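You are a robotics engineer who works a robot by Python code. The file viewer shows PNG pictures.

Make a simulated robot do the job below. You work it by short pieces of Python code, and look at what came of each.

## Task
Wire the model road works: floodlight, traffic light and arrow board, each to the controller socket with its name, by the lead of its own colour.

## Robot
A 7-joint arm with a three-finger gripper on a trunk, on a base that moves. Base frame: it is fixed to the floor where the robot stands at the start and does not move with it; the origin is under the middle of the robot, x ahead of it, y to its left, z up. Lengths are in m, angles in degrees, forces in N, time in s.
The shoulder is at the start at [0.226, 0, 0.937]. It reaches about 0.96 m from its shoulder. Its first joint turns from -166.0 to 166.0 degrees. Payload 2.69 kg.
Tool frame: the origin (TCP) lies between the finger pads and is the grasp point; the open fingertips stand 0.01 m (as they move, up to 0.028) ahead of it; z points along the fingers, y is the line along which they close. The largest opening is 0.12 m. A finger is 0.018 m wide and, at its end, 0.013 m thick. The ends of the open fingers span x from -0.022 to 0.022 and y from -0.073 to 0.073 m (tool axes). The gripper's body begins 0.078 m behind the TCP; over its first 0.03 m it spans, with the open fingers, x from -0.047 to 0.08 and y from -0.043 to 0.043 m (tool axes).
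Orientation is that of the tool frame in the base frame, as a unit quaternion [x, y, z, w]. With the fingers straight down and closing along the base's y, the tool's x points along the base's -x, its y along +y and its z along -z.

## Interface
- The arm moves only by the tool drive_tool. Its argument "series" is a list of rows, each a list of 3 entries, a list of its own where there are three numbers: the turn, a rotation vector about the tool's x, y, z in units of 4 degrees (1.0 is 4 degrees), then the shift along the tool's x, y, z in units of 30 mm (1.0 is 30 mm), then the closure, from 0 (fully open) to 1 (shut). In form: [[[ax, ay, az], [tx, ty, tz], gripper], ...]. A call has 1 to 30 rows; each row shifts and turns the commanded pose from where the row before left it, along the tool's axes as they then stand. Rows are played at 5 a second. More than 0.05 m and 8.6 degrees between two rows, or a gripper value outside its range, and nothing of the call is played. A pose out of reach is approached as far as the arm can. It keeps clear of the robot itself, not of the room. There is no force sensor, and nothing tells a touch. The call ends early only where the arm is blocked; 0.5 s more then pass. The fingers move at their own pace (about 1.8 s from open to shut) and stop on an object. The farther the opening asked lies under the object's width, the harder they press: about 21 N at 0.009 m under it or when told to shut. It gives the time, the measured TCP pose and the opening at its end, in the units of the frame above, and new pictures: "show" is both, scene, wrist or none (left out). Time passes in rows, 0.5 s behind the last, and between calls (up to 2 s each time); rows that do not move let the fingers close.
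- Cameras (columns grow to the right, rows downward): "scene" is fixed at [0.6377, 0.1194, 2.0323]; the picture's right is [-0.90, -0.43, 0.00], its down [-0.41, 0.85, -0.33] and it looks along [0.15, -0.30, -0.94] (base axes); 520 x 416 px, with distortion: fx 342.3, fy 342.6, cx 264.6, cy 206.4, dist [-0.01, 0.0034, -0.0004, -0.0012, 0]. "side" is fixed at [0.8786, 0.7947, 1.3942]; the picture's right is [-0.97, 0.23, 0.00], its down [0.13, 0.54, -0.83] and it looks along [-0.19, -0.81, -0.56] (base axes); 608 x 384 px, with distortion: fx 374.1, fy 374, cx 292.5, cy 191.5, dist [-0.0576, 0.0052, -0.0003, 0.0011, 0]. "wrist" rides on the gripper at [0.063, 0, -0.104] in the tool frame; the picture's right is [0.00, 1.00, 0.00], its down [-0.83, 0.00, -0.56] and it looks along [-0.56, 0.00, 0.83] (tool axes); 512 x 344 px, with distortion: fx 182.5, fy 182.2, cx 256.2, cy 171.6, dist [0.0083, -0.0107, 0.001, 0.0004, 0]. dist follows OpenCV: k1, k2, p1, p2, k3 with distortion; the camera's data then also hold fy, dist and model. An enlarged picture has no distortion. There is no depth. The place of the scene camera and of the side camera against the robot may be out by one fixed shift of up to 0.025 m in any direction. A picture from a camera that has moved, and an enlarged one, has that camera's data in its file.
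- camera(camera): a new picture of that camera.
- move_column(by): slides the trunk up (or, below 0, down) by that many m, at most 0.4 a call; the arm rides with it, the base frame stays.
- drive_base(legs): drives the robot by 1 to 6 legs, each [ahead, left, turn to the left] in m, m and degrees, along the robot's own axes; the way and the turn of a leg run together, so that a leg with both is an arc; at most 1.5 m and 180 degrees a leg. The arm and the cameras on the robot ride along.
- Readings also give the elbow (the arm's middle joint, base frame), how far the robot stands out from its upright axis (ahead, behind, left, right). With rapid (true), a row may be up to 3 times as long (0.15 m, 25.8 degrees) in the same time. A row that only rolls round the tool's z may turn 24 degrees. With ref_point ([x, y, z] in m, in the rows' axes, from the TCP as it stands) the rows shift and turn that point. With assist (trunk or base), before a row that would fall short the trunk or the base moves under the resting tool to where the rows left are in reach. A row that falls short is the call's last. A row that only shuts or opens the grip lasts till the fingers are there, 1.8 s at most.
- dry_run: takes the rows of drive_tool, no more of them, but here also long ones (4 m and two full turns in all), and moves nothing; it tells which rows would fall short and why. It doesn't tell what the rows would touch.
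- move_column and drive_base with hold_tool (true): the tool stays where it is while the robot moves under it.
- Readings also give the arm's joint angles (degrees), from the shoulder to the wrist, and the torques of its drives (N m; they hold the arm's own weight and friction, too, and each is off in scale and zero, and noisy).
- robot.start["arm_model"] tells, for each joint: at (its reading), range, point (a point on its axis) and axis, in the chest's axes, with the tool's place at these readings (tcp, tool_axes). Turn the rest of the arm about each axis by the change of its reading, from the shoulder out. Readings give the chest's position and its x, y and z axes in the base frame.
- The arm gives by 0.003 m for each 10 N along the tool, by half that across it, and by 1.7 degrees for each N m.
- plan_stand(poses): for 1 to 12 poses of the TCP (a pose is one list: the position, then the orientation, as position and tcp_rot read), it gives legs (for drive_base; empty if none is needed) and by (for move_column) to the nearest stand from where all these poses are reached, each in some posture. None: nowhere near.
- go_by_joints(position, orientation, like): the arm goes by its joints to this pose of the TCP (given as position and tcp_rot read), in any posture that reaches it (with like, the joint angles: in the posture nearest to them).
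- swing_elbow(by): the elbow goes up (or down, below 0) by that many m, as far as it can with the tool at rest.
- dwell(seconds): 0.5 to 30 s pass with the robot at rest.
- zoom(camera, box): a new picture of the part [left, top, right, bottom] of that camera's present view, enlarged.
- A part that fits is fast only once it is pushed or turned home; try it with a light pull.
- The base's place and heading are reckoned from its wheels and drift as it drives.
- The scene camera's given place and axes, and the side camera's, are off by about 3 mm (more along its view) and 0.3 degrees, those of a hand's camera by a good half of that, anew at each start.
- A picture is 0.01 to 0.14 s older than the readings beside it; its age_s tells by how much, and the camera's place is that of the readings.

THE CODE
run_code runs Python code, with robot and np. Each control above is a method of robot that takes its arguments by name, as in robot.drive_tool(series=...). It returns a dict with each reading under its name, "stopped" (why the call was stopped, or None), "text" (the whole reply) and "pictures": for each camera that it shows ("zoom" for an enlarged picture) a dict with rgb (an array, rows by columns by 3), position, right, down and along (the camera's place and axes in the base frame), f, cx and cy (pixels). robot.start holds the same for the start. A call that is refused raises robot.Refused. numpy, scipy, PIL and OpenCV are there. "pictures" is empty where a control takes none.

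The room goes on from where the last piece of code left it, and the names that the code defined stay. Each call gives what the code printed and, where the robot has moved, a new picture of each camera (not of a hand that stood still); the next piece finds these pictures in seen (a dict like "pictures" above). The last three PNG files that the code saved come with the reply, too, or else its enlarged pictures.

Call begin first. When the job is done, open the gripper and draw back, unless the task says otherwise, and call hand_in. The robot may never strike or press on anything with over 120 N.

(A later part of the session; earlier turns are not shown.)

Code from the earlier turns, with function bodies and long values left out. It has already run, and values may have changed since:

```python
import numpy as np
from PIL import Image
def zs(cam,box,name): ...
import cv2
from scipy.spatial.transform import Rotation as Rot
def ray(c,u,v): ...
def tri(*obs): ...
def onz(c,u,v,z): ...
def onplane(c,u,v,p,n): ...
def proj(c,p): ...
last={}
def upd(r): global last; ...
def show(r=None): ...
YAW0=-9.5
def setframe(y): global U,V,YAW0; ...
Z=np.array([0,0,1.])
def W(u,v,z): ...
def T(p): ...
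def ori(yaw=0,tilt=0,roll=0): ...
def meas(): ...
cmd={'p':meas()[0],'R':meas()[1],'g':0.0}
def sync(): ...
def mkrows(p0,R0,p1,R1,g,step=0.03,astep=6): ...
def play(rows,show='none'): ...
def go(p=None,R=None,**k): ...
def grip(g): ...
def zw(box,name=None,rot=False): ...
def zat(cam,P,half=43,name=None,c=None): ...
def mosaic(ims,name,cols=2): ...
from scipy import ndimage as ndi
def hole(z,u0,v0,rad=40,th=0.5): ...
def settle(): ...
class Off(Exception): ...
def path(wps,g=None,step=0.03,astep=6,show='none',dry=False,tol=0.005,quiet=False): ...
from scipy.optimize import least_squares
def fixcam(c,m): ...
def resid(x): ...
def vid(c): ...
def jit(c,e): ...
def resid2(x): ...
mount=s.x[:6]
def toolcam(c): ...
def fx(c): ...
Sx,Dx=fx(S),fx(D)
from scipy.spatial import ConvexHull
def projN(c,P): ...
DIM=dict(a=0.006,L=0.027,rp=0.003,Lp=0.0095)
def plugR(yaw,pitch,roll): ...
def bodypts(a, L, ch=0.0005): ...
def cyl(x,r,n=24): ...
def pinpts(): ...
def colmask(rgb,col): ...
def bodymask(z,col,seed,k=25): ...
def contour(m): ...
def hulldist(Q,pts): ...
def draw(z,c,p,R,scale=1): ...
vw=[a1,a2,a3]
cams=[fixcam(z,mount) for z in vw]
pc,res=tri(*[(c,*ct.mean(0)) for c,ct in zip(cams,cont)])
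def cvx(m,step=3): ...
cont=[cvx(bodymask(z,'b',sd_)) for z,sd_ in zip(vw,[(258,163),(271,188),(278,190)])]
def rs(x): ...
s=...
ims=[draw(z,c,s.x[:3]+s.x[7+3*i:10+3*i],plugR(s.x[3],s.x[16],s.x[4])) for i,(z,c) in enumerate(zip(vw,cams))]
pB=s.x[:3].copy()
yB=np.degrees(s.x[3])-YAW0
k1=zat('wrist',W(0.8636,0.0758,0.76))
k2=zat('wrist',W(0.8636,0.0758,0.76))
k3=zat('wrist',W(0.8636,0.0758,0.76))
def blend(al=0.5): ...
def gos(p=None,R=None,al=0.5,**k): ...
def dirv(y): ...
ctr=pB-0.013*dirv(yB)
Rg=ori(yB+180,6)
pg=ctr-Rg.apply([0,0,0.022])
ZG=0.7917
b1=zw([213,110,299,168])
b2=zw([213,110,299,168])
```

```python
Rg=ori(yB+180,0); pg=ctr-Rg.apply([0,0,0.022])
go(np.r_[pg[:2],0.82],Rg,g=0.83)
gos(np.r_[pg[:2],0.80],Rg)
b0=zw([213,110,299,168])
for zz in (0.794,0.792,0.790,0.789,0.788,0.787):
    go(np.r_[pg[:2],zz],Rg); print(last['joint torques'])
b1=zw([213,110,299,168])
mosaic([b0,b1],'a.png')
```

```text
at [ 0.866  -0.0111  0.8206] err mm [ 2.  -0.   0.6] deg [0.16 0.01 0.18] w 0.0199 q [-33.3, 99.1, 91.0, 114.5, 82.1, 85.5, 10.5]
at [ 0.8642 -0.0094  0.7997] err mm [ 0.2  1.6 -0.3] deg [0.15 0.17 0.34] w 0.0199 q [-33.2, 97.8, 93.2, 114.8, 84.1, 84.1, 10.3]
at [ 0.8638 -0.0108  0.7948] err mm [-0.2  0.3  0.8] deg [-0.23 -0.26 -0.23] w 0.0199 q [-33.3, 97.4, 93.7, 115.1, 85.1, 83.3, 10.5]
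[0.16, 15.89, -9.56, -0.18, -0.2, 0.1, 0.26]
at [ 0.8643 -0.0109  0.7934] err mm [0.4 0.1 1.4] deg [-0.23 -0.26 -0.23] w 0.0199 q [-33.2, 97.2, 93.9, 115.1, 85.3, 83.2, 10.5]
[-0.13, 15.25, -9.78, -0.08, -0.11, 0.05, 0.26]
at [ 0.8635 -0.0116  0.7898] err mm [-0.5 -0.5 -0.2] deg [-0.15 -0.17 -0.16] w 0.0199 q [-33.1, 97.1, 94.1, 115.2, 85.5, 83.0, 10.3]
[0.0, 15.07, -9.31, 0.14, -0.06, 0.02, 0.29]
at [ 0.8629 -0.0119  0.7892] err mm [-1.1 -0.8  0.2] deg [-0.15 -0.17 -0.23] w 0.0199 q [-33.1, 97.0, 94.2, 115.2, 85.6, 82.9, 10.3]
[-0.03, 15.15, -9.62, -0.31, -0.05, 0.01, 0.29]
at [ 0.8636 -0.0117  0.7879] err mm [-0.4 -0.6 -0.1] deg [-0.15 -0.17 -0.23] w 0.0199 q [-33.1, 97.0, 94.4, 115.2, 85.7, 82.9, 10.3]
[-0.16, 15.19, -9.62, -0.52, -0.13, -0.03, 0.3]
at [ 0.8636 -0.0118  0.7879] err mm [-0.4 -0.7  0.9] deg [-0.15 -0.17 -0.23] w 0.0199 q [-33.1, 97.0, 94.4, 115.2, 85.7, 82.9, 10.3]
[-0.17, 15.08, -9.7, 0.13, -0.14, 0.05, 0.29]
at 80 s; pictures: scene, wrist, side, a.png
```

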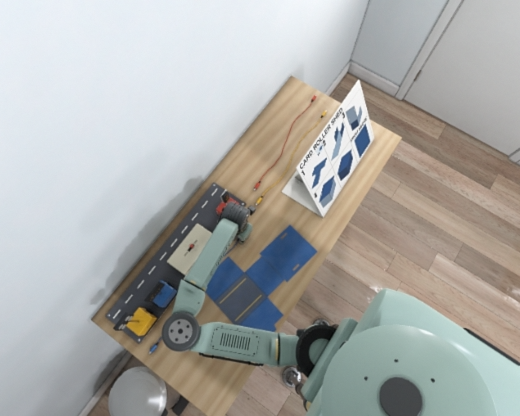

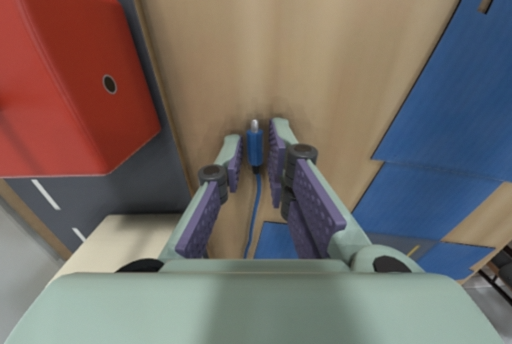

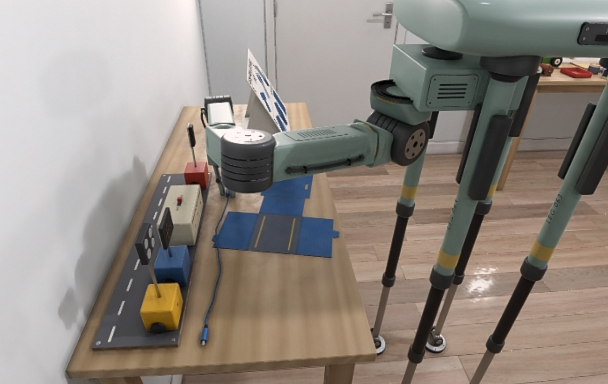

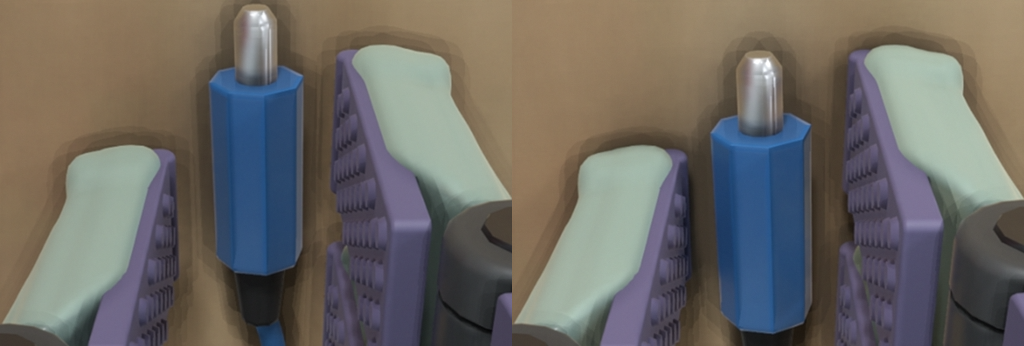

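```python
go(np.r_[pg[:2],0.786],Rg); print(last['joint torques'])
go(np.r_[pg[:2],0.787],Rg); print(last['joint torques'])
grip(1.0)
for i in range(4): settle(); print(last['gripper_width'],last['joint torques'])
bs=[zw([213,110,299,168])]
for zz in (0.789,0.793,0.80):
    go(np.r_[pg[:2],zz],Rg); print(last['joint torques']); bs.append(zw([213,110,299,168]))
mosaic(bs,'a.png')
```

```text
at [ 0.8636 -0.0118  0.7879] err mm [-0.4 -0.7  1.9] deg [-0.15 -0.17 -0.23] w 0.0199 q [-33.1, 96.9, 94.4, 115.2, 85.7, 82.9, 10.3]
[0.34, 14.36, -8.38, -0.32, 0.0, -0.07, 0.27]
at [ 0.8636 -0.0118  0.7879] err mm [-0.4 -0.7  0.9] deg [-0.15 -0.17 -0.23] w 0.0199 q [-33.0, 97.0, 94.4, 115.1, 85.7, 82.9, 10.3]
[-0.46, 15.5, -9.83, 0.33, -0.32, 0.18, 0.32]
w 0.0125
0.0125 [-0.29, 14.99, -9.9, 0.2, -0.14, 0.11, 0.3]
0.0125 [0.07, 15.29, -10.0, 0.51, -0.11, 0.04, 0.3]
0.0125 [-0.34, 15.19, -9.87, 0.04, -0.13, 0.13, 0.34]
0.0125 [-0.22, 15.24, -9.91, 0.24, -0.14, 0.03, 0.25]
at [ 0.8641 -0.0107  0.7901] err mm [0.1 0.4 1.1] deg [-0.15 -0.17 -0.23] w 0.0125 q [-33.1, 97.1, 94.2, 115.1, 85.5, 83.0, 10.3]
[-0.22, 15.75, -10.06, -0.04, -0.19, 0.17, 0.33]
at [ 0.864  -0.0112  0.7939] err mm [-0.  -0.1  0.9] deg [-0.23 -0.26 -0.07] w 0.0125 q [-33.1, 97.4, 93.8, 115.1, 85.0, 83.3, 10.4]
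[-0.24, 15.42, -9.87, -0.26, -0.19, 0.05, 0.36]
at [ 0.8637 -0.0097  0.7997] err mm [-0.3  1.3 -0.3] deg [-0.24 -0.1  -0.23] w 0.0125 q [-33.4, 97.8, 93.1, 115.1, 84.3, 83.7, 10.6]
[0.17, 15.78, -9.79, -0.43, -0.23, 0.16, 0.33]
at 85 s; pictures: scene, wrist, side, a.png
```

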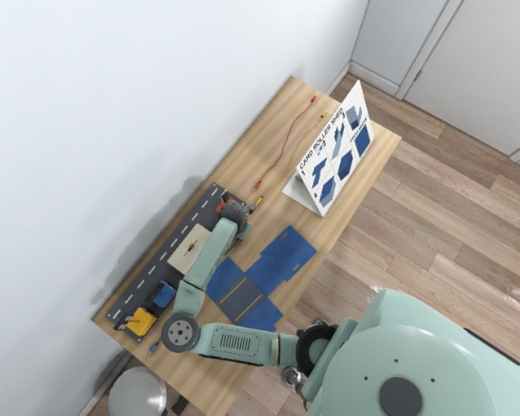

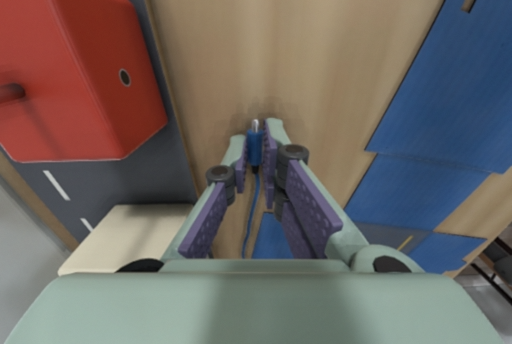

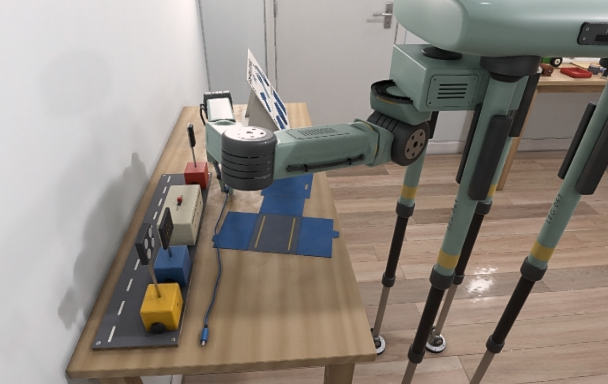

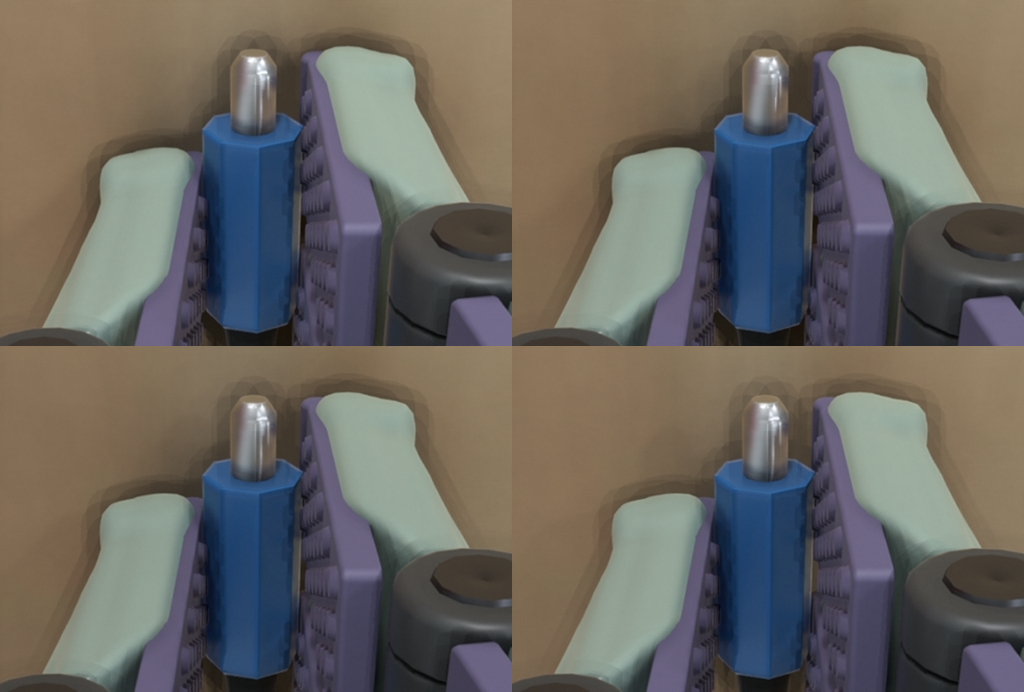

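```python
go(np.r_[pg[:2],0.83],Rg,step=0.015)
gos(W(0.69,0.0,0.83),ori(80,0),step=0.02)
go(W(0.69,0.0,0.797),None,step=0.015); print(last['joint torques'])
go(W(0.69,0.0,0.791),None); print(last['joint torques'])
grip(0.78)
go(W(0.69,0.0,0.86),None,step=0.02)
```

```text
at [ 0.864  -0.012   0.8303] err mm [ 0.  -0.9  0.3] deg [-0.24 -0.1  -0.23] w 0.0125 q [-33.6, 100.0, 89.9, 114.9, 81.0, 85.8, 10.9]
at [ 0.6901 -0.0017  0.8315] err mm [ 0.1 -1.7  1.5] deg [ 0.    0.   -0.12] w 0.0125 q [-36.3, 101.5, 84.9, 143.2, 79.0, 83.7, -6.7]
at [0.6897 0.0008 0.7977] err mm [-0.3  0.8  0.7] deg [ 0.    0.   -0.06] w 0.0125 q [-35.7, 99.6, 91.5, 144.0, 85.4, 81.2, -7.8]
[-0.28, 11.83, -7.56, 0.27, -0.23, 0.13, 0.29]
at [0.6904 0.0031 0.79  ] err mm [ 0.4  3.1 -1. ] deg [ 0.    0.   -0.06] w 0.0125 q [-35.8, 99.3, 92.6, 143.9, 86.5, 80.8, -7.6]
[-0.15, 11.52, -7.29, 0.21, -0.13, 0.11, 0.24]
w 0.0265
at [0.6899 0.0001 0.8592] err mm [-0.1  0.1 -0.8] deg [ 0.    0.   -0.06] w 0.0265 q [-37.0, 102.9, 79.7, 142.4, 73.9, 85.9, -5.9]
at 93 s; pictures: scene, wrist, side
```

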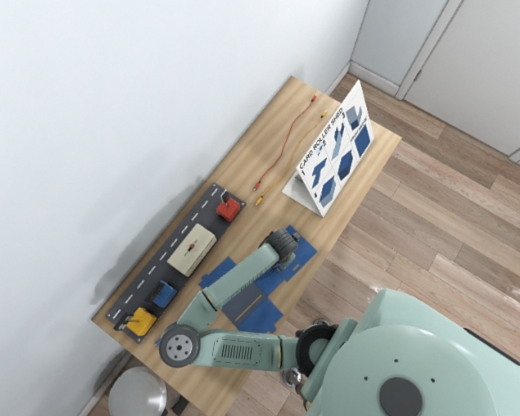

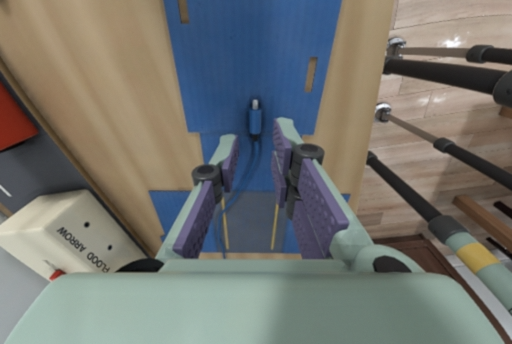

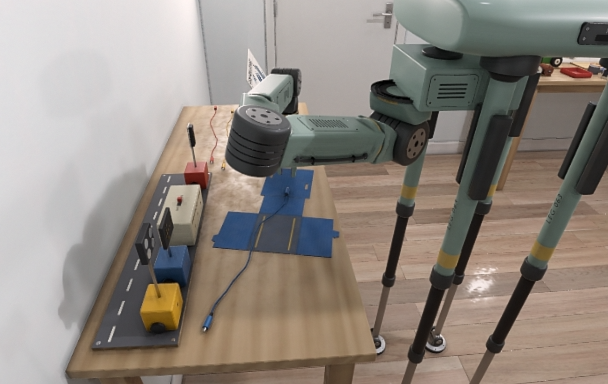

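```python
def bodymask2(z,col,seed,k=None,P=None):
    m=colmask(z['rgb'],col); m=ndi.binary_fill_holes(ndi.binary_closing(m,iterations=1))
    if k: m=ndi.binary_opening(m,structure=cv2.getStructuringElement(cv2.MORPH_ELLIPSE,(k,k))>0)
    L,n=ndi.label(m); ys,xs=np.nonzero(m); i=np.argmin(np.hypot(xs-seed[0],ys-seed[1]))
    return L==L[ys[i],xs[i]]
def findplug(col,guess,yaw,zc=0.767,name='a.png'):
    z=zat('wrist',guess); c=fixcam(z,mount)
    big=bodymask2(z,col,proj(c,guess),k=int(0.007*c['f']/np.linalg.norm(guess-c['position']))|1)
    ys,xs=np.nonzero(big)
    m=bodymask2(z,col,(xs.mean(),ys.mean()),k=3)&ndi.binary_dilation(big,iterations=14)
    ct=cvx(m); pc=onz(c,*ct.mean(0),zc)
    def rs(x): return hulldist(projN(c,np.r_[x[:2],zc]+plugR(x[2],0,x[3]).apply(bodypts(DIM['a'],DIM['L']))),ct)
    best=None
    for dy in (-20,0,20):
      for ro in (0,0.3):
        s=least_squares(rs,np.r_[(pc+0.013*dirv(yaw+dy))[:2],np.radians(YAW0+yaw+dy),ro],x_scale=[.001,.001,.03,.1],loss='soft_l1')
        if best is None or s.cost<best.cost: best=s
    x=best.x; p=np.r_[x[:2],zc]; y=np.degrees(x[2])-YAW0
    print('plug front',T(p),'yaw',round(y,1),'rms',np.std(best.fun).round(2))
    Image.fromarray(draw(z,c,p,plugR(x[2],0,x[3]))).save(name)
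    return p,y
g0=onz(Dx,208,323,0.767); print(T(g0))
path([(W(0.72,0.1,0.88),None),(np.r_[g0[:2],0.86],ori(75,5))],step=0.035); settle(); blend()
p,y=findplug('b',g0,75)
```

```text
[0.8705 0.4447 0.767 ]
at [0.8709 0.4458 0.8583] err mm [ 0.4  1.1 -1.7] deg [-0.51  0.09  0.14] w 0.0265 q [-85.3, 94.2, 83.4, 106.3, 88.6, 95.7, 83.8]
plug front [0.876  0.4575 0.767 ] yaw 74.9 rms 0.81
at 97 s; pictures: scene, wrist, side, a.png
```

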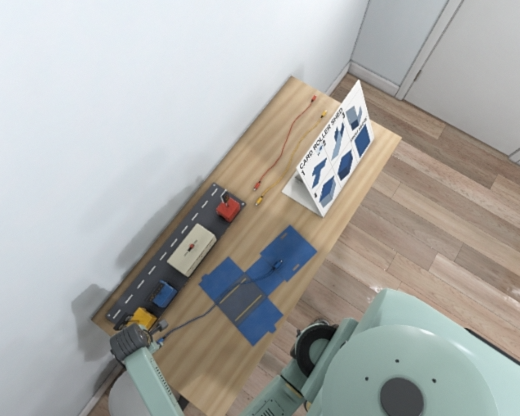

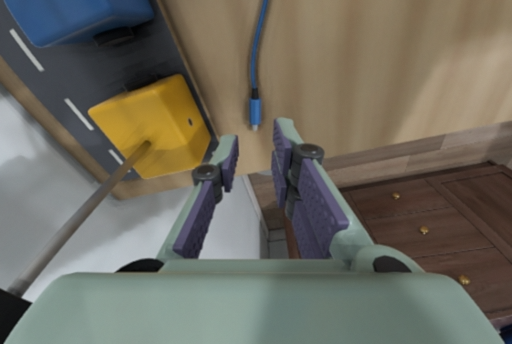

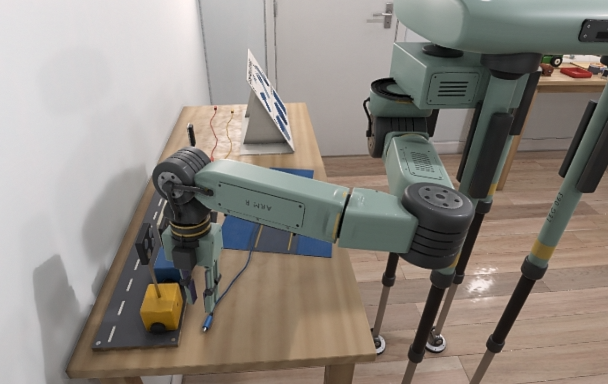

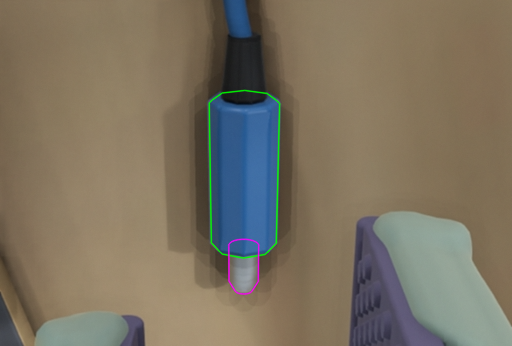

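```python
TILT=5.0
def grasp_pose(p,y,xf,tilt=TILT,zt=0.0):
    R=ori(y,tilt); t=np.radians(tilt)
    zc=0.7873+0.022*np.sin(t)-0.0273*(1-np.cos(t))+zt
    # plug front at tool x = xf
    d=dirv(y); dz=p[2]-zc
    s_=(-xf-dz*np.sin(t))/np.cos(t)
    q=p-s_*d; q[2]=zc
    return q,R
def approach(col,p,y,xf=-0.0205,tilt=TILT,zt=0.0,gop=0.80):
    q,R=grasp_pose(p,y,xf,tilt,zt)
    gos(q+0.05*Z,R,g=gop)
    gos(q+0.016*Z,R,step=0.015)
    p2,y2=findplug(col,p-0.013*dirv(y),y,zc=0.767+zt)
    p=p+0.65*(p2-p); y=y2
    q,R=grasp_pose(p,y,xf,tilt,zt)
    go(q+0.012*Z,R,g=0.84)
    go(q+0.004*Z,R); print(last['joint torques'])
    return q,R,p,y
def held(col,name=None,xf=-0.0205,z=None,zc=None,pitch=None,verbose=True):
    z=z or zw([213,122,299,192]); c=toolcam(z)
    Rz=Rot.from_matrix(np.diag([-1.,1,-1]))
    seed=proj(c,[xf+0.013,0,0.021])
    big=bodymask2(z,col,seed,k=41)
    m=bodymask2(z,col,seed,k=3)&ndi.binary_dilation(big,iterations=16)
    ct=cvx(m)
    pit=np.radians(-TILT if pitch is None else pitch)
    def pose(x): return x[:3],Rz*plugR(x[3],x[4],x[5])
    def rs(x):
        p,R=pose(x)
        return np.r_[hulldist(projN(c,p+R.apply(bodypts(DIM['a'],DIM['L']))),ct),(x[4]-pit)/np.radians(1.0)*3,([] if zc is None else [(x[2]-zc)/0.0001])]
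    best=None
    for ro in (-0.25,0,0.25):
        s=least_squares(rs,np.r_[xf,0,0.021,0,pit,ro],x_scale=[.001]*3+[.03,.03,.1],loss='soft_l1')
        if best is None or s.cost<best.cost: best=s
    p,R=pose(best.x); tip=p+R.apply([DIM['Lp'],0,0])
    if verbose: print('held front mm',p*1000,'yaw,pitch,roll',np.degrees(best.x[3:]),'tip',tip*1000,'rms',np.std(best.fun).round(2))
    im=draw(z,c,p,R,2)
    if name: Image.fromarray(im).save(name)
    return p,R,im
q,R,p,y=approach('b',p,y)
go(q+0.001*Z,R); print(last['joint torques'])
go(q-0.001*Z,R); print(last['joint torques'])
held('b','b.png');
```

```text
at [0.8702 0.4361 0.8383] err mm [ 0.1  0.3 -0.8] deg [-0.03 -0.08 -0.15] w 0.0237 q [-85.4, 92.9, 85.4, 108.7, 90.7, 94.0, 82.1]
at [0.8686 0.4356 0.8053] err mm [-1.4 -0.1  0.2] deg [-0.11 -0.   -0.05] w 0.0237 q [-85.6, 91.3, 88.0, 109.1, 93.0, 92.1, 81.8]
plug front [0.876  0.4586 0.767 ] yaw 74.9 rms 2.54
at [0.87   0.4373 0.7998] err mm [-0.2  0.8 -1.3] deg [-0.11 -0.   -0.12] w 0.0187 q [-85.5, 91.0, 88.5, 108.9, 93.4, 91.7, 81.9]
at [0.8686 0.4368 0.7912] err mm [-1.6  0.3 -1.9] deg [-0.11 -0.   -0.12] w 0.0187 q [-85.6, 90.4, 89.3, 109.1, 94.3, 91.1, 81.7]
[0.16, 16.44, -10.05, 0.74, -0.03, 0.09, 0.34]
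at [0.8701 0.4352 0.7888] err mm [-0.  -1.3 -1.3] deg [-0.11 -0.   -0.12] w 0.0186 q [-85.5, 90.3, 89.5, 109.0, 94.4, 91.0, 81.7]
[0.14, 15.21, -9.4, 0.82, 0.07, 0.13, 0.21]
at [0.8701 0.4352 0.7886] err mm [-0.  -1.3  0.5] deg [-0.11 -0.   -0.12] w 0.0186 q [-85.4, 90.3, 89.6, 108.9, 94.4, 91.0, 81.7]
[0.27, 13.79, -7.0, 0.41, 0.05, -0.03, 0.33]
held front mm [-24.0266   0.8281  30.2986] yaw,pitch,roll [  0.9751  -5.2869 -20.2444] tip [-32.987    0.9806  31.1279] rms 2.13
at 102 s; pictures: scene, wrist, side, a.png, b.png
```

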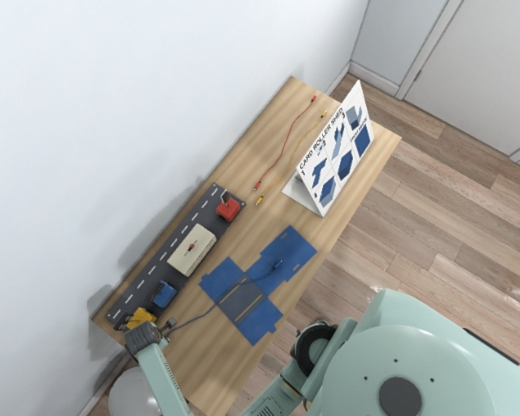

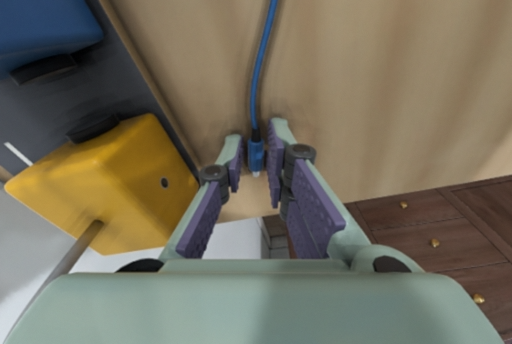

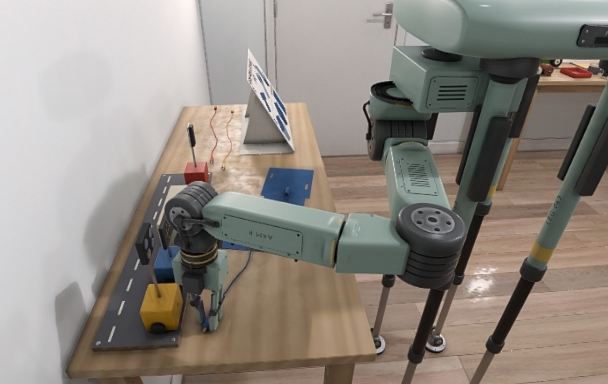

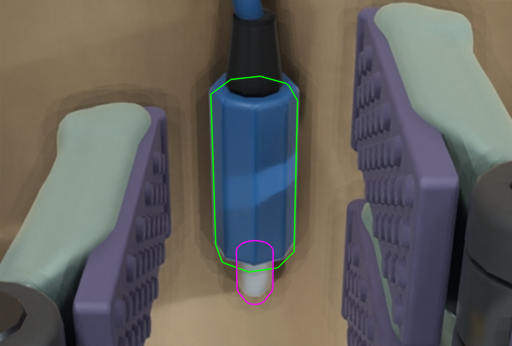

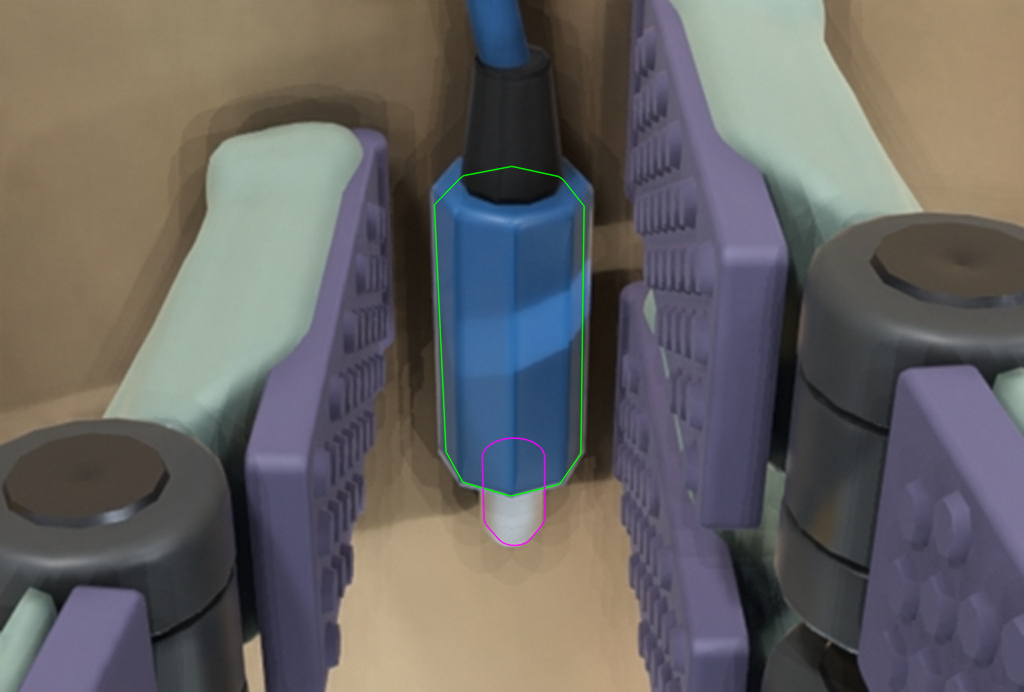

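```python
go(q-0.0006*Z,R); print(last['joint torques'])
BOX=[213,126,299,184]
hs=[zw(BOX)]
grip(1.0); settle(); print(last['gripper_width'],last['joint torques']); hs.append(zw(BOX))
go(q+0.004*Z,R); hs.append(zw(BOX))
go(q+0.04*Z,R,step=0.01); hs.append(zw(BOX))
mosaic(hs,'a.png')
```

```text
at [0.8702 0.4352 0.7886] err mm [ 0.1 -1.3  0.1] deg [-0.27  0.01 -0.12] w 0.0186 q [-85.4, 90.3, 89.6, 108.8, 94.3, 91.0, 81.8]
[-0.32, 15.23, -8.85, 0.84, -0.11, 0.18, 0.32]
w 0.0123
0.0123 [0.33, 15.27, -8.85, 0.73, 0.07, -0.42, 0.23]
at [0.8707 0.4343 0.7918] err mm [ 0.5 -2.2 -1.3] deg [ 0.07  0.32 -0.2 ] w 0.0123 q [-85.2, 90.7, 89.4, 108.9, 94.1, 91.4, 81.6]
at [0.8694 0.436  0.8278] err mm [-0.8 -0.5 -1.3] deg [ 0.24  0.46 -0.03] w 0.0123 q [-85.2, 93.4, 86.1, 108.6, 90.5, 93.7, 81.8]
at 106 s; pictures: scene, wrist, side, a.png
```

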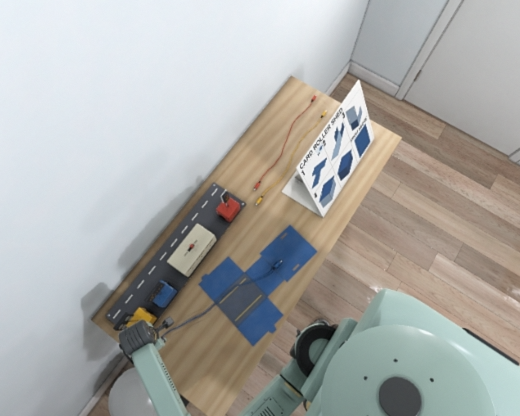

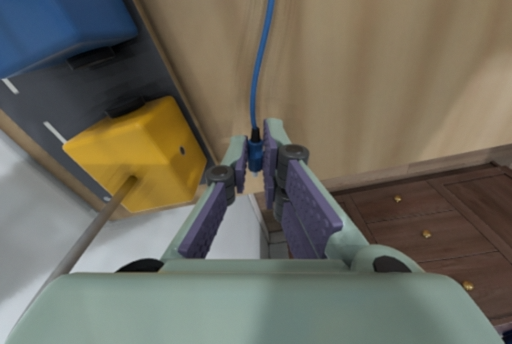

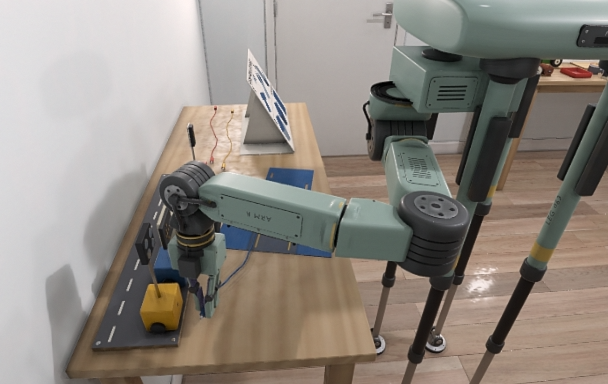

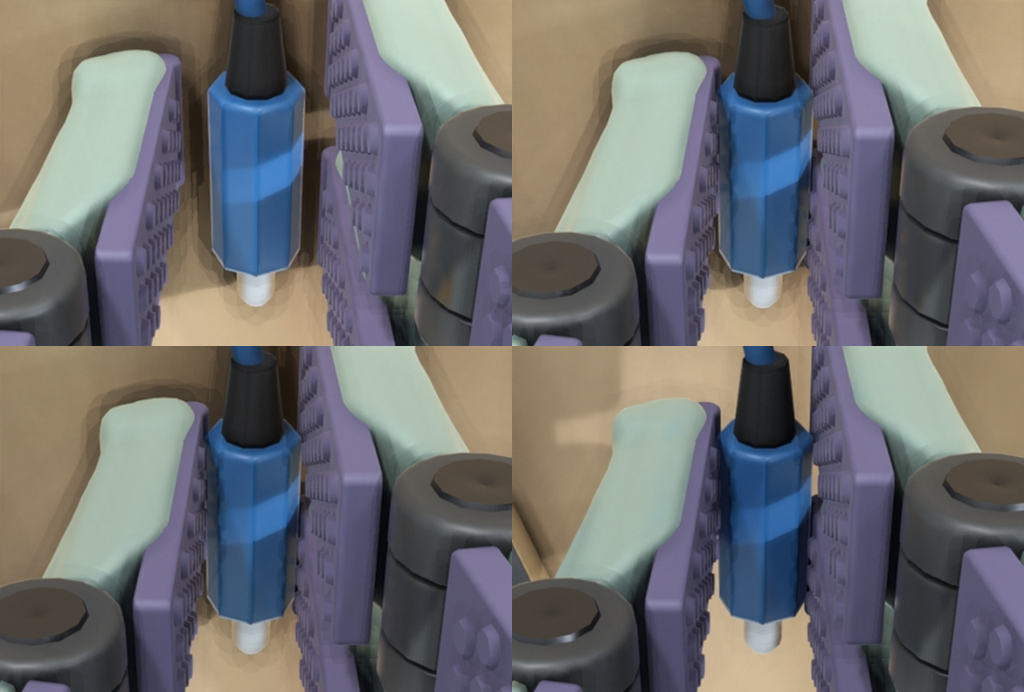

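```python
gos(W(0.85,0.40,0.835),ori(5,5),step=0.015,astep=5)
pm,Rm=meas()
s1=zat('side',pm+Rm.apply([-0.01,0,0.0]),half=51,c=fx(robot.camera(camera='side')['pictures']['side']))
Image.fromarray(cv2.resize(s1['rgb'],None,fx=2,fy=2,interpolation=cv2.INTER_CUBIC)).save('a.png')
hz=zw(BOX,'b.png')
```

```text
at [0.8503 0.3988 0.833 ] err mm [ 0.3 -1.2 -2. ] deg [ 0.18 -0.03 -0.01] w 0.0123 q [-89.3, 91.2, 83.4, 116.6, 88.7, 91.2, 147.8]
at 109 s; pictures: scene, wrist, side, a.png, b.png
```

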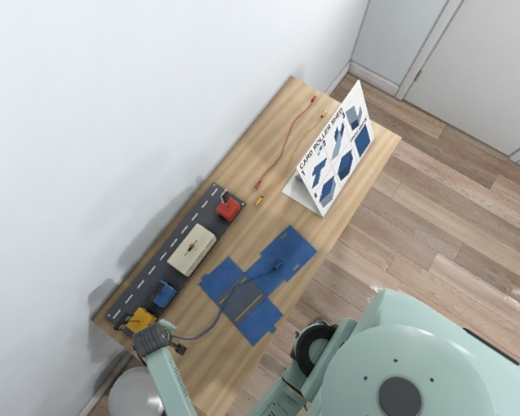

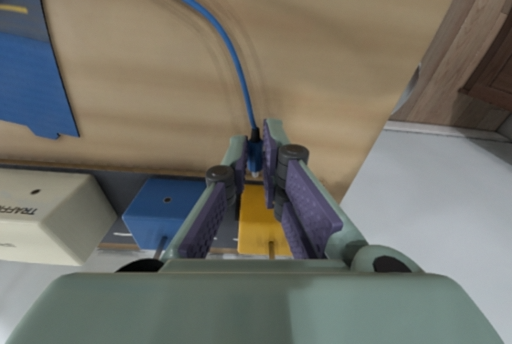

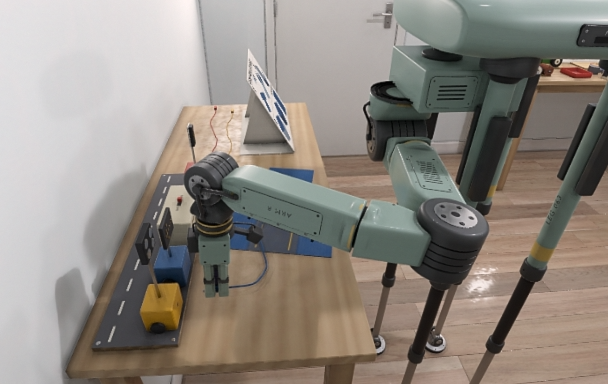

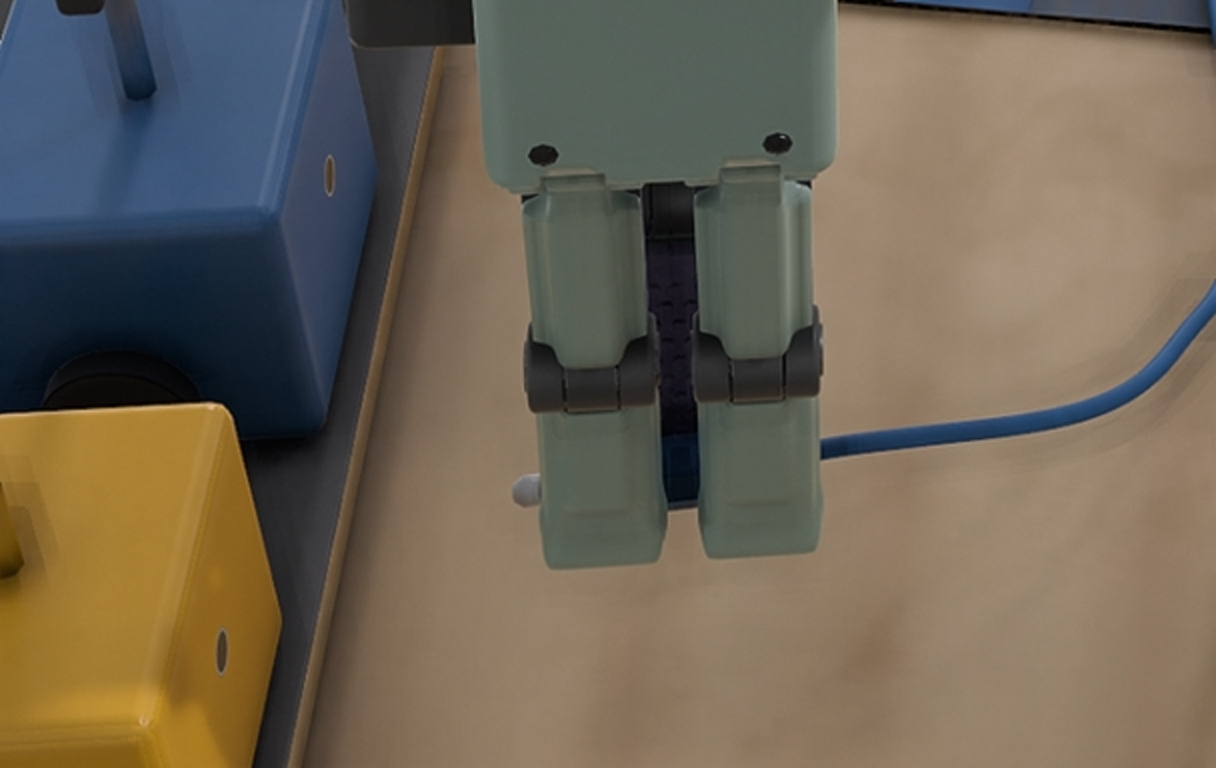

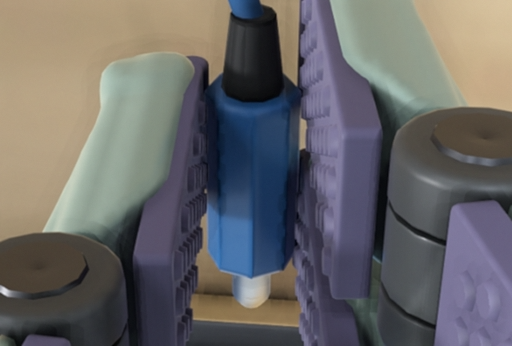

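```python
def intool(c,p,R):
    d=dict(c); d['position']=R.inv().apply(np.array(c['position'])-p)
    for a in('right','down','along'): d[a]=R.inv().apply(c[a])
    return d
cs=intool(fx(s1),cmd['p'],cmd['R'])
print(cs['position'])
for nm,uv,yy in [('front finger outer bottom front',(547,568),0.017),('rear finger outer bottom rear',(819,551),0.017),('f inner',(661,562),0.017),('r inner',(706,558),0.017),('tip',(512,492),0.0),('pin top',(532,474),0),('pin bot',(532,507),0),('body top',(680,435),0),('body bot',(680,505),0),('cable',(825,448),0),('box',(350,45),0.018)]:
    print(nm,onplane(cs,uv[0]/2,uv[1]/2,[0,yy,0],[0,1,0])*1000)
cw=toolcam(hz)
for zz in (0.022,0.024,0.026): print(zz,'tip sil',onplane(cw,251,308,[0,0,zz],[0,0,1])*1000,'front L',onplane(cw,208,252,[0,0,zz],[0,0,1])*1000,'front R',onplane(cw,294,252,[0,0,zz],[0,0,1])*1000,'rear L',onplane(cw,207,92,[0,0,zz-0.0023],[0,0,1])*1000,'rear R',onplane(cw,301,93,[0,0,zz-0.0023],[0,0,1])*1000)
```

```text
[ 0.0157  0.5183 -0.5448]
front finger outer bottom front [-21.6868  17.      25.662 ]
rear finger outer bottom rear [22.725  17.     26.0166]
f inner [-3.2055 17.     26.083 ]
r inner [ 4.1495 17.     25.8531]
tip [-27.9401   0.      25.7202]
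pin top [-24.4872   0.      21.6743]
pin bot [-24.8198   0.      29.6886]
body top [ 0.0877  0.     14.5349]
body bot [-0.3135  0.     31.5736]
cable [24.136   0.     19.8974]
box [-45.6871  18.     -92.5752]
0.022 tip sil [-28.3819   0.0925  22.    ] front L [-18.8028  -5.9022  22.    ] front R [-18.7396   6.0663  22.    ] rear L [ 6.4034 -5.4053 19.7   ] rear R [ 6.3267  6.2967 19.7   ]
0.024 tip sil [-29.8276   0.0813  24.    ] front L [-20.0974  -6.0079  24.    ] front R [-20.0333   6.1493  24.    ] rear L [ 5.4894 -5.505  21.7   ] rear R [ 5.4115  6.3849 21.7   ]
0.026 tip sil [-31.2732   0.0701  26.    ] front L [-21.3921  -6.1136  26.    ] front R [-21.3269   6.2322  26.    ] rear L [ 4.5755 -5.6047 23.7   ] rear R [ 4.4963  6.473  23.7   ]
at 109 s; pictures: none, as the robot has not moved
```

```python
gos(W(0.78,0.43,0.83),ori(70,5),step=0.015,astep=5)
gos(W(0.69,0.452,0.825),ori(95,5),step=0.015,astep=5)
go(W(0.69,0.452,0.795),None,step=0.015); print(last['joint torques'])
go(W(0.69,0.452,0.7895),None); print(last['joint torques'])
grip(0.80)
gos(W(0.69,0.452,0.86),None,step=0.02)
gos(W(0.78,0.25,0.92),ori(90,5),step=0.04)
gos(W(0.89,-0.10,0.90),ori(90,5),step=0.04)
```

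```text
at [0.7788 0.4307 0.8297] err mm [-1.2  0.7 -0.3] deg [ 0.04  0.12 -0.11] w 0.0123 q [-99.3, 92.8, 83.9, 124.2, 89.2, 94.1, 85.2]
at [0.69   0.4538 0.8253] err mm [0.  1.8 0.3] deg [ 0.1   0.11 -0.05] w 0.0123 q [-114.3, 92.9, 83.6, 132.7, 88.1, 94.8, 66.6]
at [0.6909 0.4511 0.7961] err mm [ 0.9 -0.9  1.1] deg [ 0.01  0.01 -0.11] w 0.0123 q [-114.2, 91.2, 88.1, 133.3, 92.4, 92.9, 66.2]
[-0.58, 13.1, -7.75, 0.59, 0.08, 0.11, 0.32]
at [0.6906 0.4502 0.7895] err mm [ 0.6 -1.8  0. ] deg [ 0.08  0.1  -0.1 ] w 0.0123 q [-114.1, 90.8, 89.0, 133.4, 93.2, 92.5, 66.0]
[-0.17, 13.23, -8.55, 0.87, 0.02, 0.06, 0.31]
w 0.0246
at [0.6894 0.4522 0.8608] err mm [-0.6  0.2  0.8] deg [-0.54 -0.14 -0.11] w 0.0246 q [-114.3, 93.6, 79.5, 132.0, 84.6, 97.2, 67.1]
at [0.7824 0.249  0.92  ] err mm [ 2.4 -1.   0. ] deg [ 0.14 -0.17  0.06] w 0.0246 q [-79.8, 105.3, 73.0, 132.7, 70.4, 95.7, 34.5]
at [ 0.8891 -0.1     0.8999] err mm [-0.9 -0.  -0.1] deg [0.44 0.17 0.24] w 0.0246 q [-14.9, 107.1, 90.0, 95.7, 73.7, 93.7, 9.2]
at 124 s; pictures: scene, wrist, side
```

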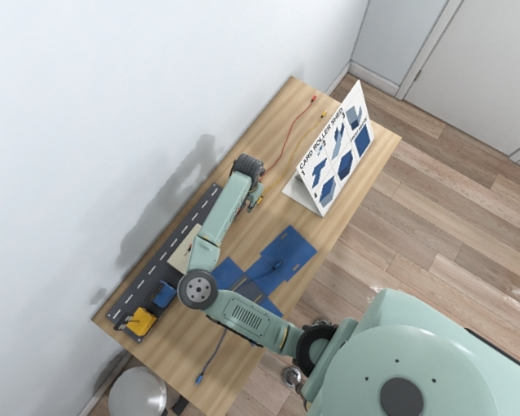

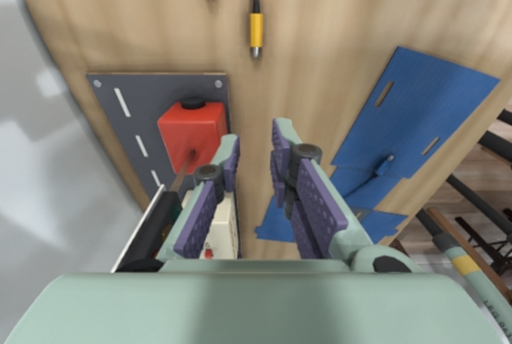

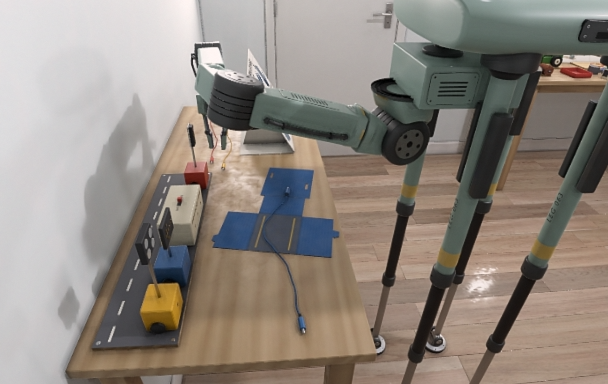

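```python
g0=onz(fixcam(seen['wrist'],mount),257,30,0.767); print(T(g0))
gos(W(0.89,-0.16,0.87),ori(90,5))
p,y=findplug('y',g0,90,name='c.png')
q,R,p,y=approach('y',p,y,xf=-0.0235)
go(q+0.001*Z,R); print(last['joint torques'])
go(q-0.0005*Z,R); print(last['joint torques'])
hz=zw(BOX,'b.png')
```

```text
[ 0.8887 -0.1681  0.767 ]
at [ 0.8914 -0.1617  0.8692] err mm [ 1.4 -1.7 -0.8] deg [ 0.28  0.01 -0.01] w 0.0246 q [-5.1, 104.5, 93.7, 88.0, 76.1, 92.2, 7.8]
plug front [ 0.89   -0.1537  0.767 ] yaw 89.9 rms 0.86
at [ 0.8913 -0.1777  0.8412] err mm [1.3 1.5 2.1] deg [-0.08  0.46  0.29] w 0.0246 q [-2.5, 102.0, 95.8, 86.0, 77.8, 90.1, 7.4]
at [ 0.8913 -0.1786  0.8049] err mm [ 1.4  0.6 -0.2] deg [-0.06  0.33 -0.29] w 0.0246 q [-2.3, 99.3, 98.3, 86.7, 80.4, 87.3, 7.3]
plug front [ 0.8902 -0.1529  0.767 ] yaw 89.7 rms 2.4
at [ 0.8895 -0.1788  0.8007] err mm [-0.5 -0.2 -0.4] deg [-0.06  0.33 -0.09] w 0.0192 q [-2.3, 99.1, 98.5, 86.8, 80.6, 87.0, 7.1]
at [ 0.8892 -0.1793  0.793 ] err mm [-0.8 -0.6 -0.1] deg [-0.34 -0.35 -0.03] w 0.0192 q [-2.3, 98.7, 99.2, 87.4, 81.7, 86.0, 6.5]
[-0.41, 19.06, -9.89, -1.1, -0.12, 0.31, 0.35]
at [ 0.8888 -0.18    0.7901] err mm [-1.2 -1.3 -0. ] deg [-0.2  -0.01 -0.1 ] w 0.0192 q [-2.3, 98.4, 99.3, 87.1, 81.7, 86.0, 6.7]
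[-0.03, 18.84, -9.92, -0.56, -0.08, 0.09, 0.27]
at [ 0.8886 -0.18    0.79  ] err mm [-1.4 -1.3  1.4] deg [-0.36 -0.02 -0.1 ] w 0.0192 q [-2.3, 98.3, 99.3, 87.1, 81.7, 85.9, 6.7]
[-0.23, 17.44, -8.34, -0.35, -0.04, -0.1, 0.34]
at 131 s; pictures: scene, wrist, side, c.png, a.png, b.png
```

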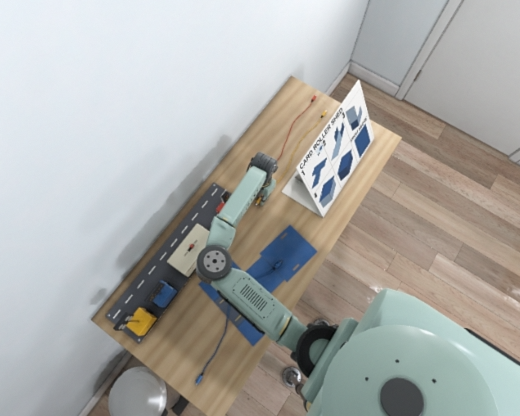

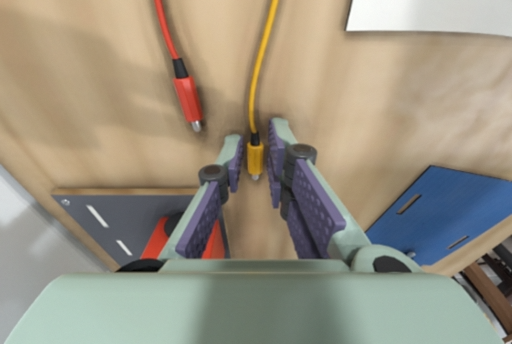

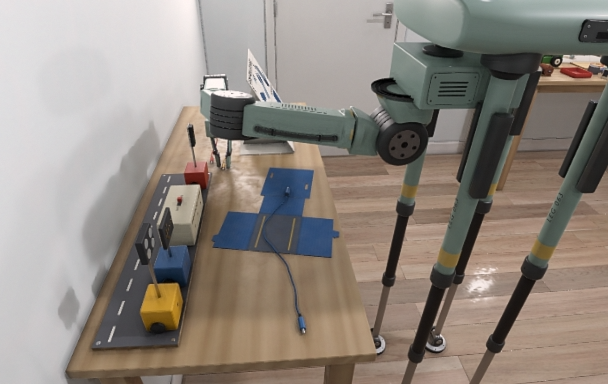

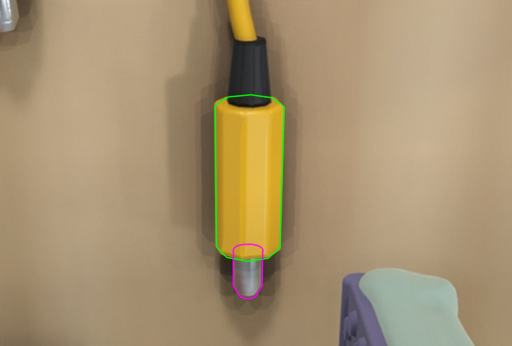

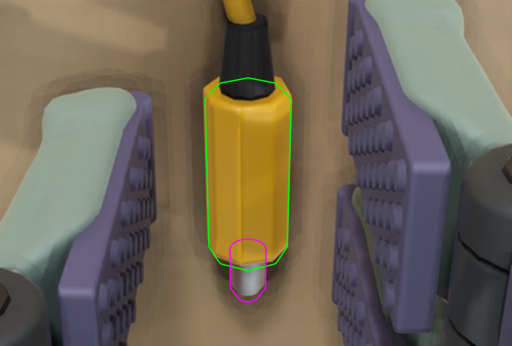

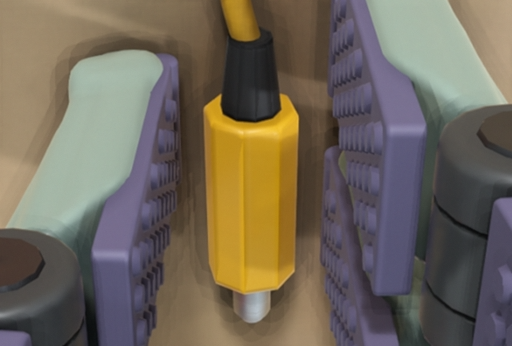

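```python
hs=[hz]
grip(1.0); settle(); print(last['gripper_width'],last['joint torques']); hs.append(zw(BOX))
go(q+0.004*Z,R); hs.append(zw(BOX))
go(q+0.04*Z,R,step=0.01); hs.append(zw(BOX))
mosaic(hs,'a.png')
```

```text
w 0.0123
0.0123 [-0.92, 18.78, -8.65, -1.26, 0.29, 0.02, 0.26]
at [ 0.8901 -0.1789  0.792 ] err mm [ 0.1 -0.2 -1.1] deg [-0.36 -0.03 -0.02] w 0.0123 q [-2.4, 98.6, 99.1, 87.3, 81.5, 86.0, 6.7]
at [ 0.8898 -0.1781  0.8281] err mm [-0.2  0.6 -1. ] deg [-0.29  0.06 -0.01] w 0.0123 q [-2.7, 101.2, 96.6, 87.0, 79.0, 88.7, 7.2]
at 134 s; pictures: scene, wrist, side, a.png
```

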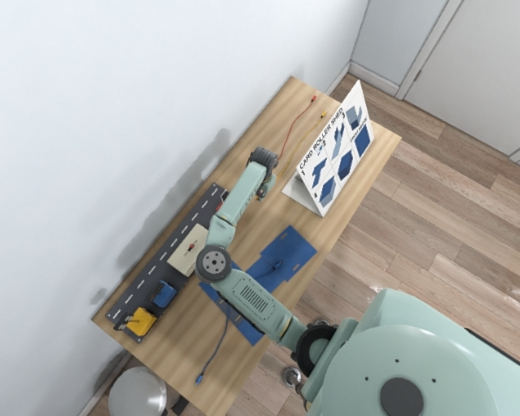

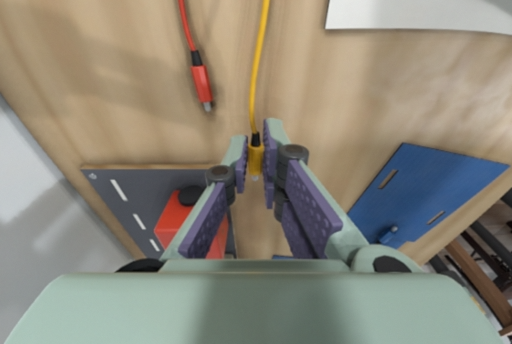

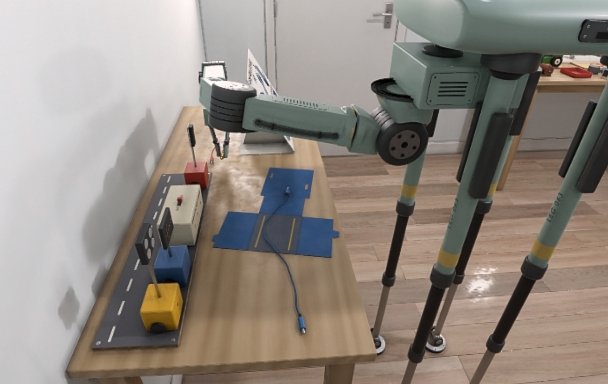

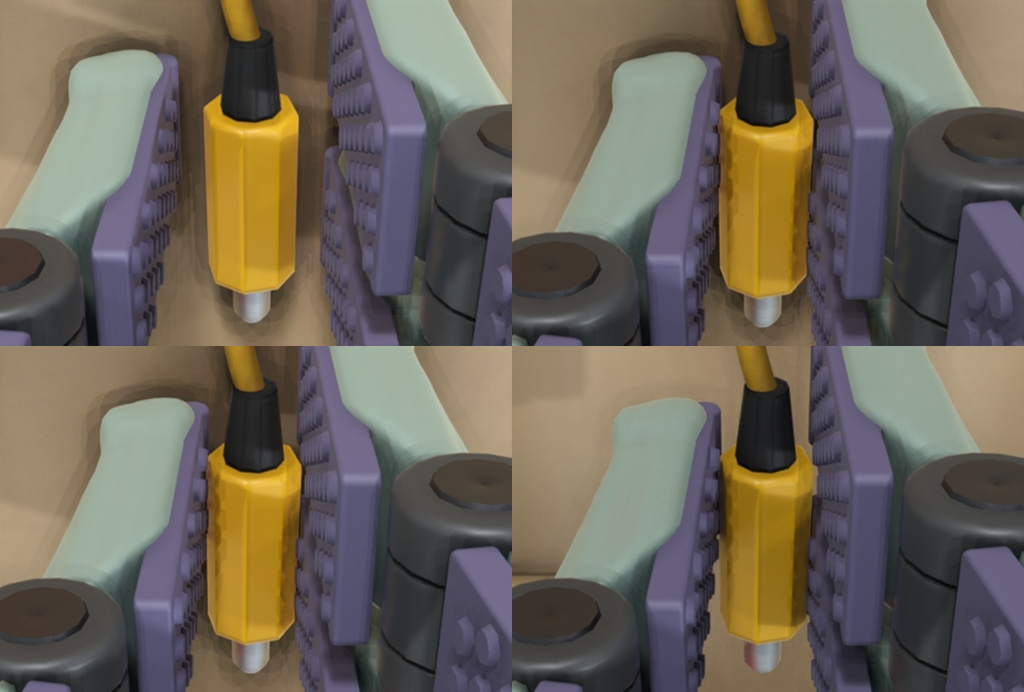

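```python
path([(W(0.875,-0.10,0.835),ori(90,5)),(W(0.872,0.10,0.835),None)],step=0.02); settle(); blend()
gos(W(0.865,0.30,0.835),None,step=0.02)
gos(W(0.85,0.39,0.835),ori(60,5),step=0.015,astep=4)
gos(W(0.865,0.4266,0.83),ori(0,5),step=0.015,astep=4)
hz=zw(BOX,'a.png')
```

```text
at [0.8702 0.1004 0.8338] err mm [-1.8  0.4 -1.2] deg [-0.11 -0.11  0.15] w 0.0123 q [-47.4, 103.7, 91.8, 119.0, 80.4, 86.4, 19.1]
at [0.8646 0.3003 0.8318] err mm [-0.4  0.3 -3.2] deg [-0.07  0.11 -0.01] w 0.0123 q [-74.7, 102.8, 91.3, 119.4, 82.9, 86.1, 45.7]
at [0.8519 0.3907 0.8339] err mm [ 1.9  0.7 -1.1] deg [ 0.19  0.18 -0.12] w 0.0123 q [-86.5, 100.6, 89.5, 117.3, 85.5, 85.9, 89.3]
at [0.8646 0.4275 0.8312] err mm [-0.4  0.9  1.2] deg [ 0.05 -0.05  0.05] w 0.0123 q [-89.1, 96.2, 88.0, 111.0, 85.4, 84.8, 157.8]
at 149 s; pictures: scene, wrist, side, a.png
```

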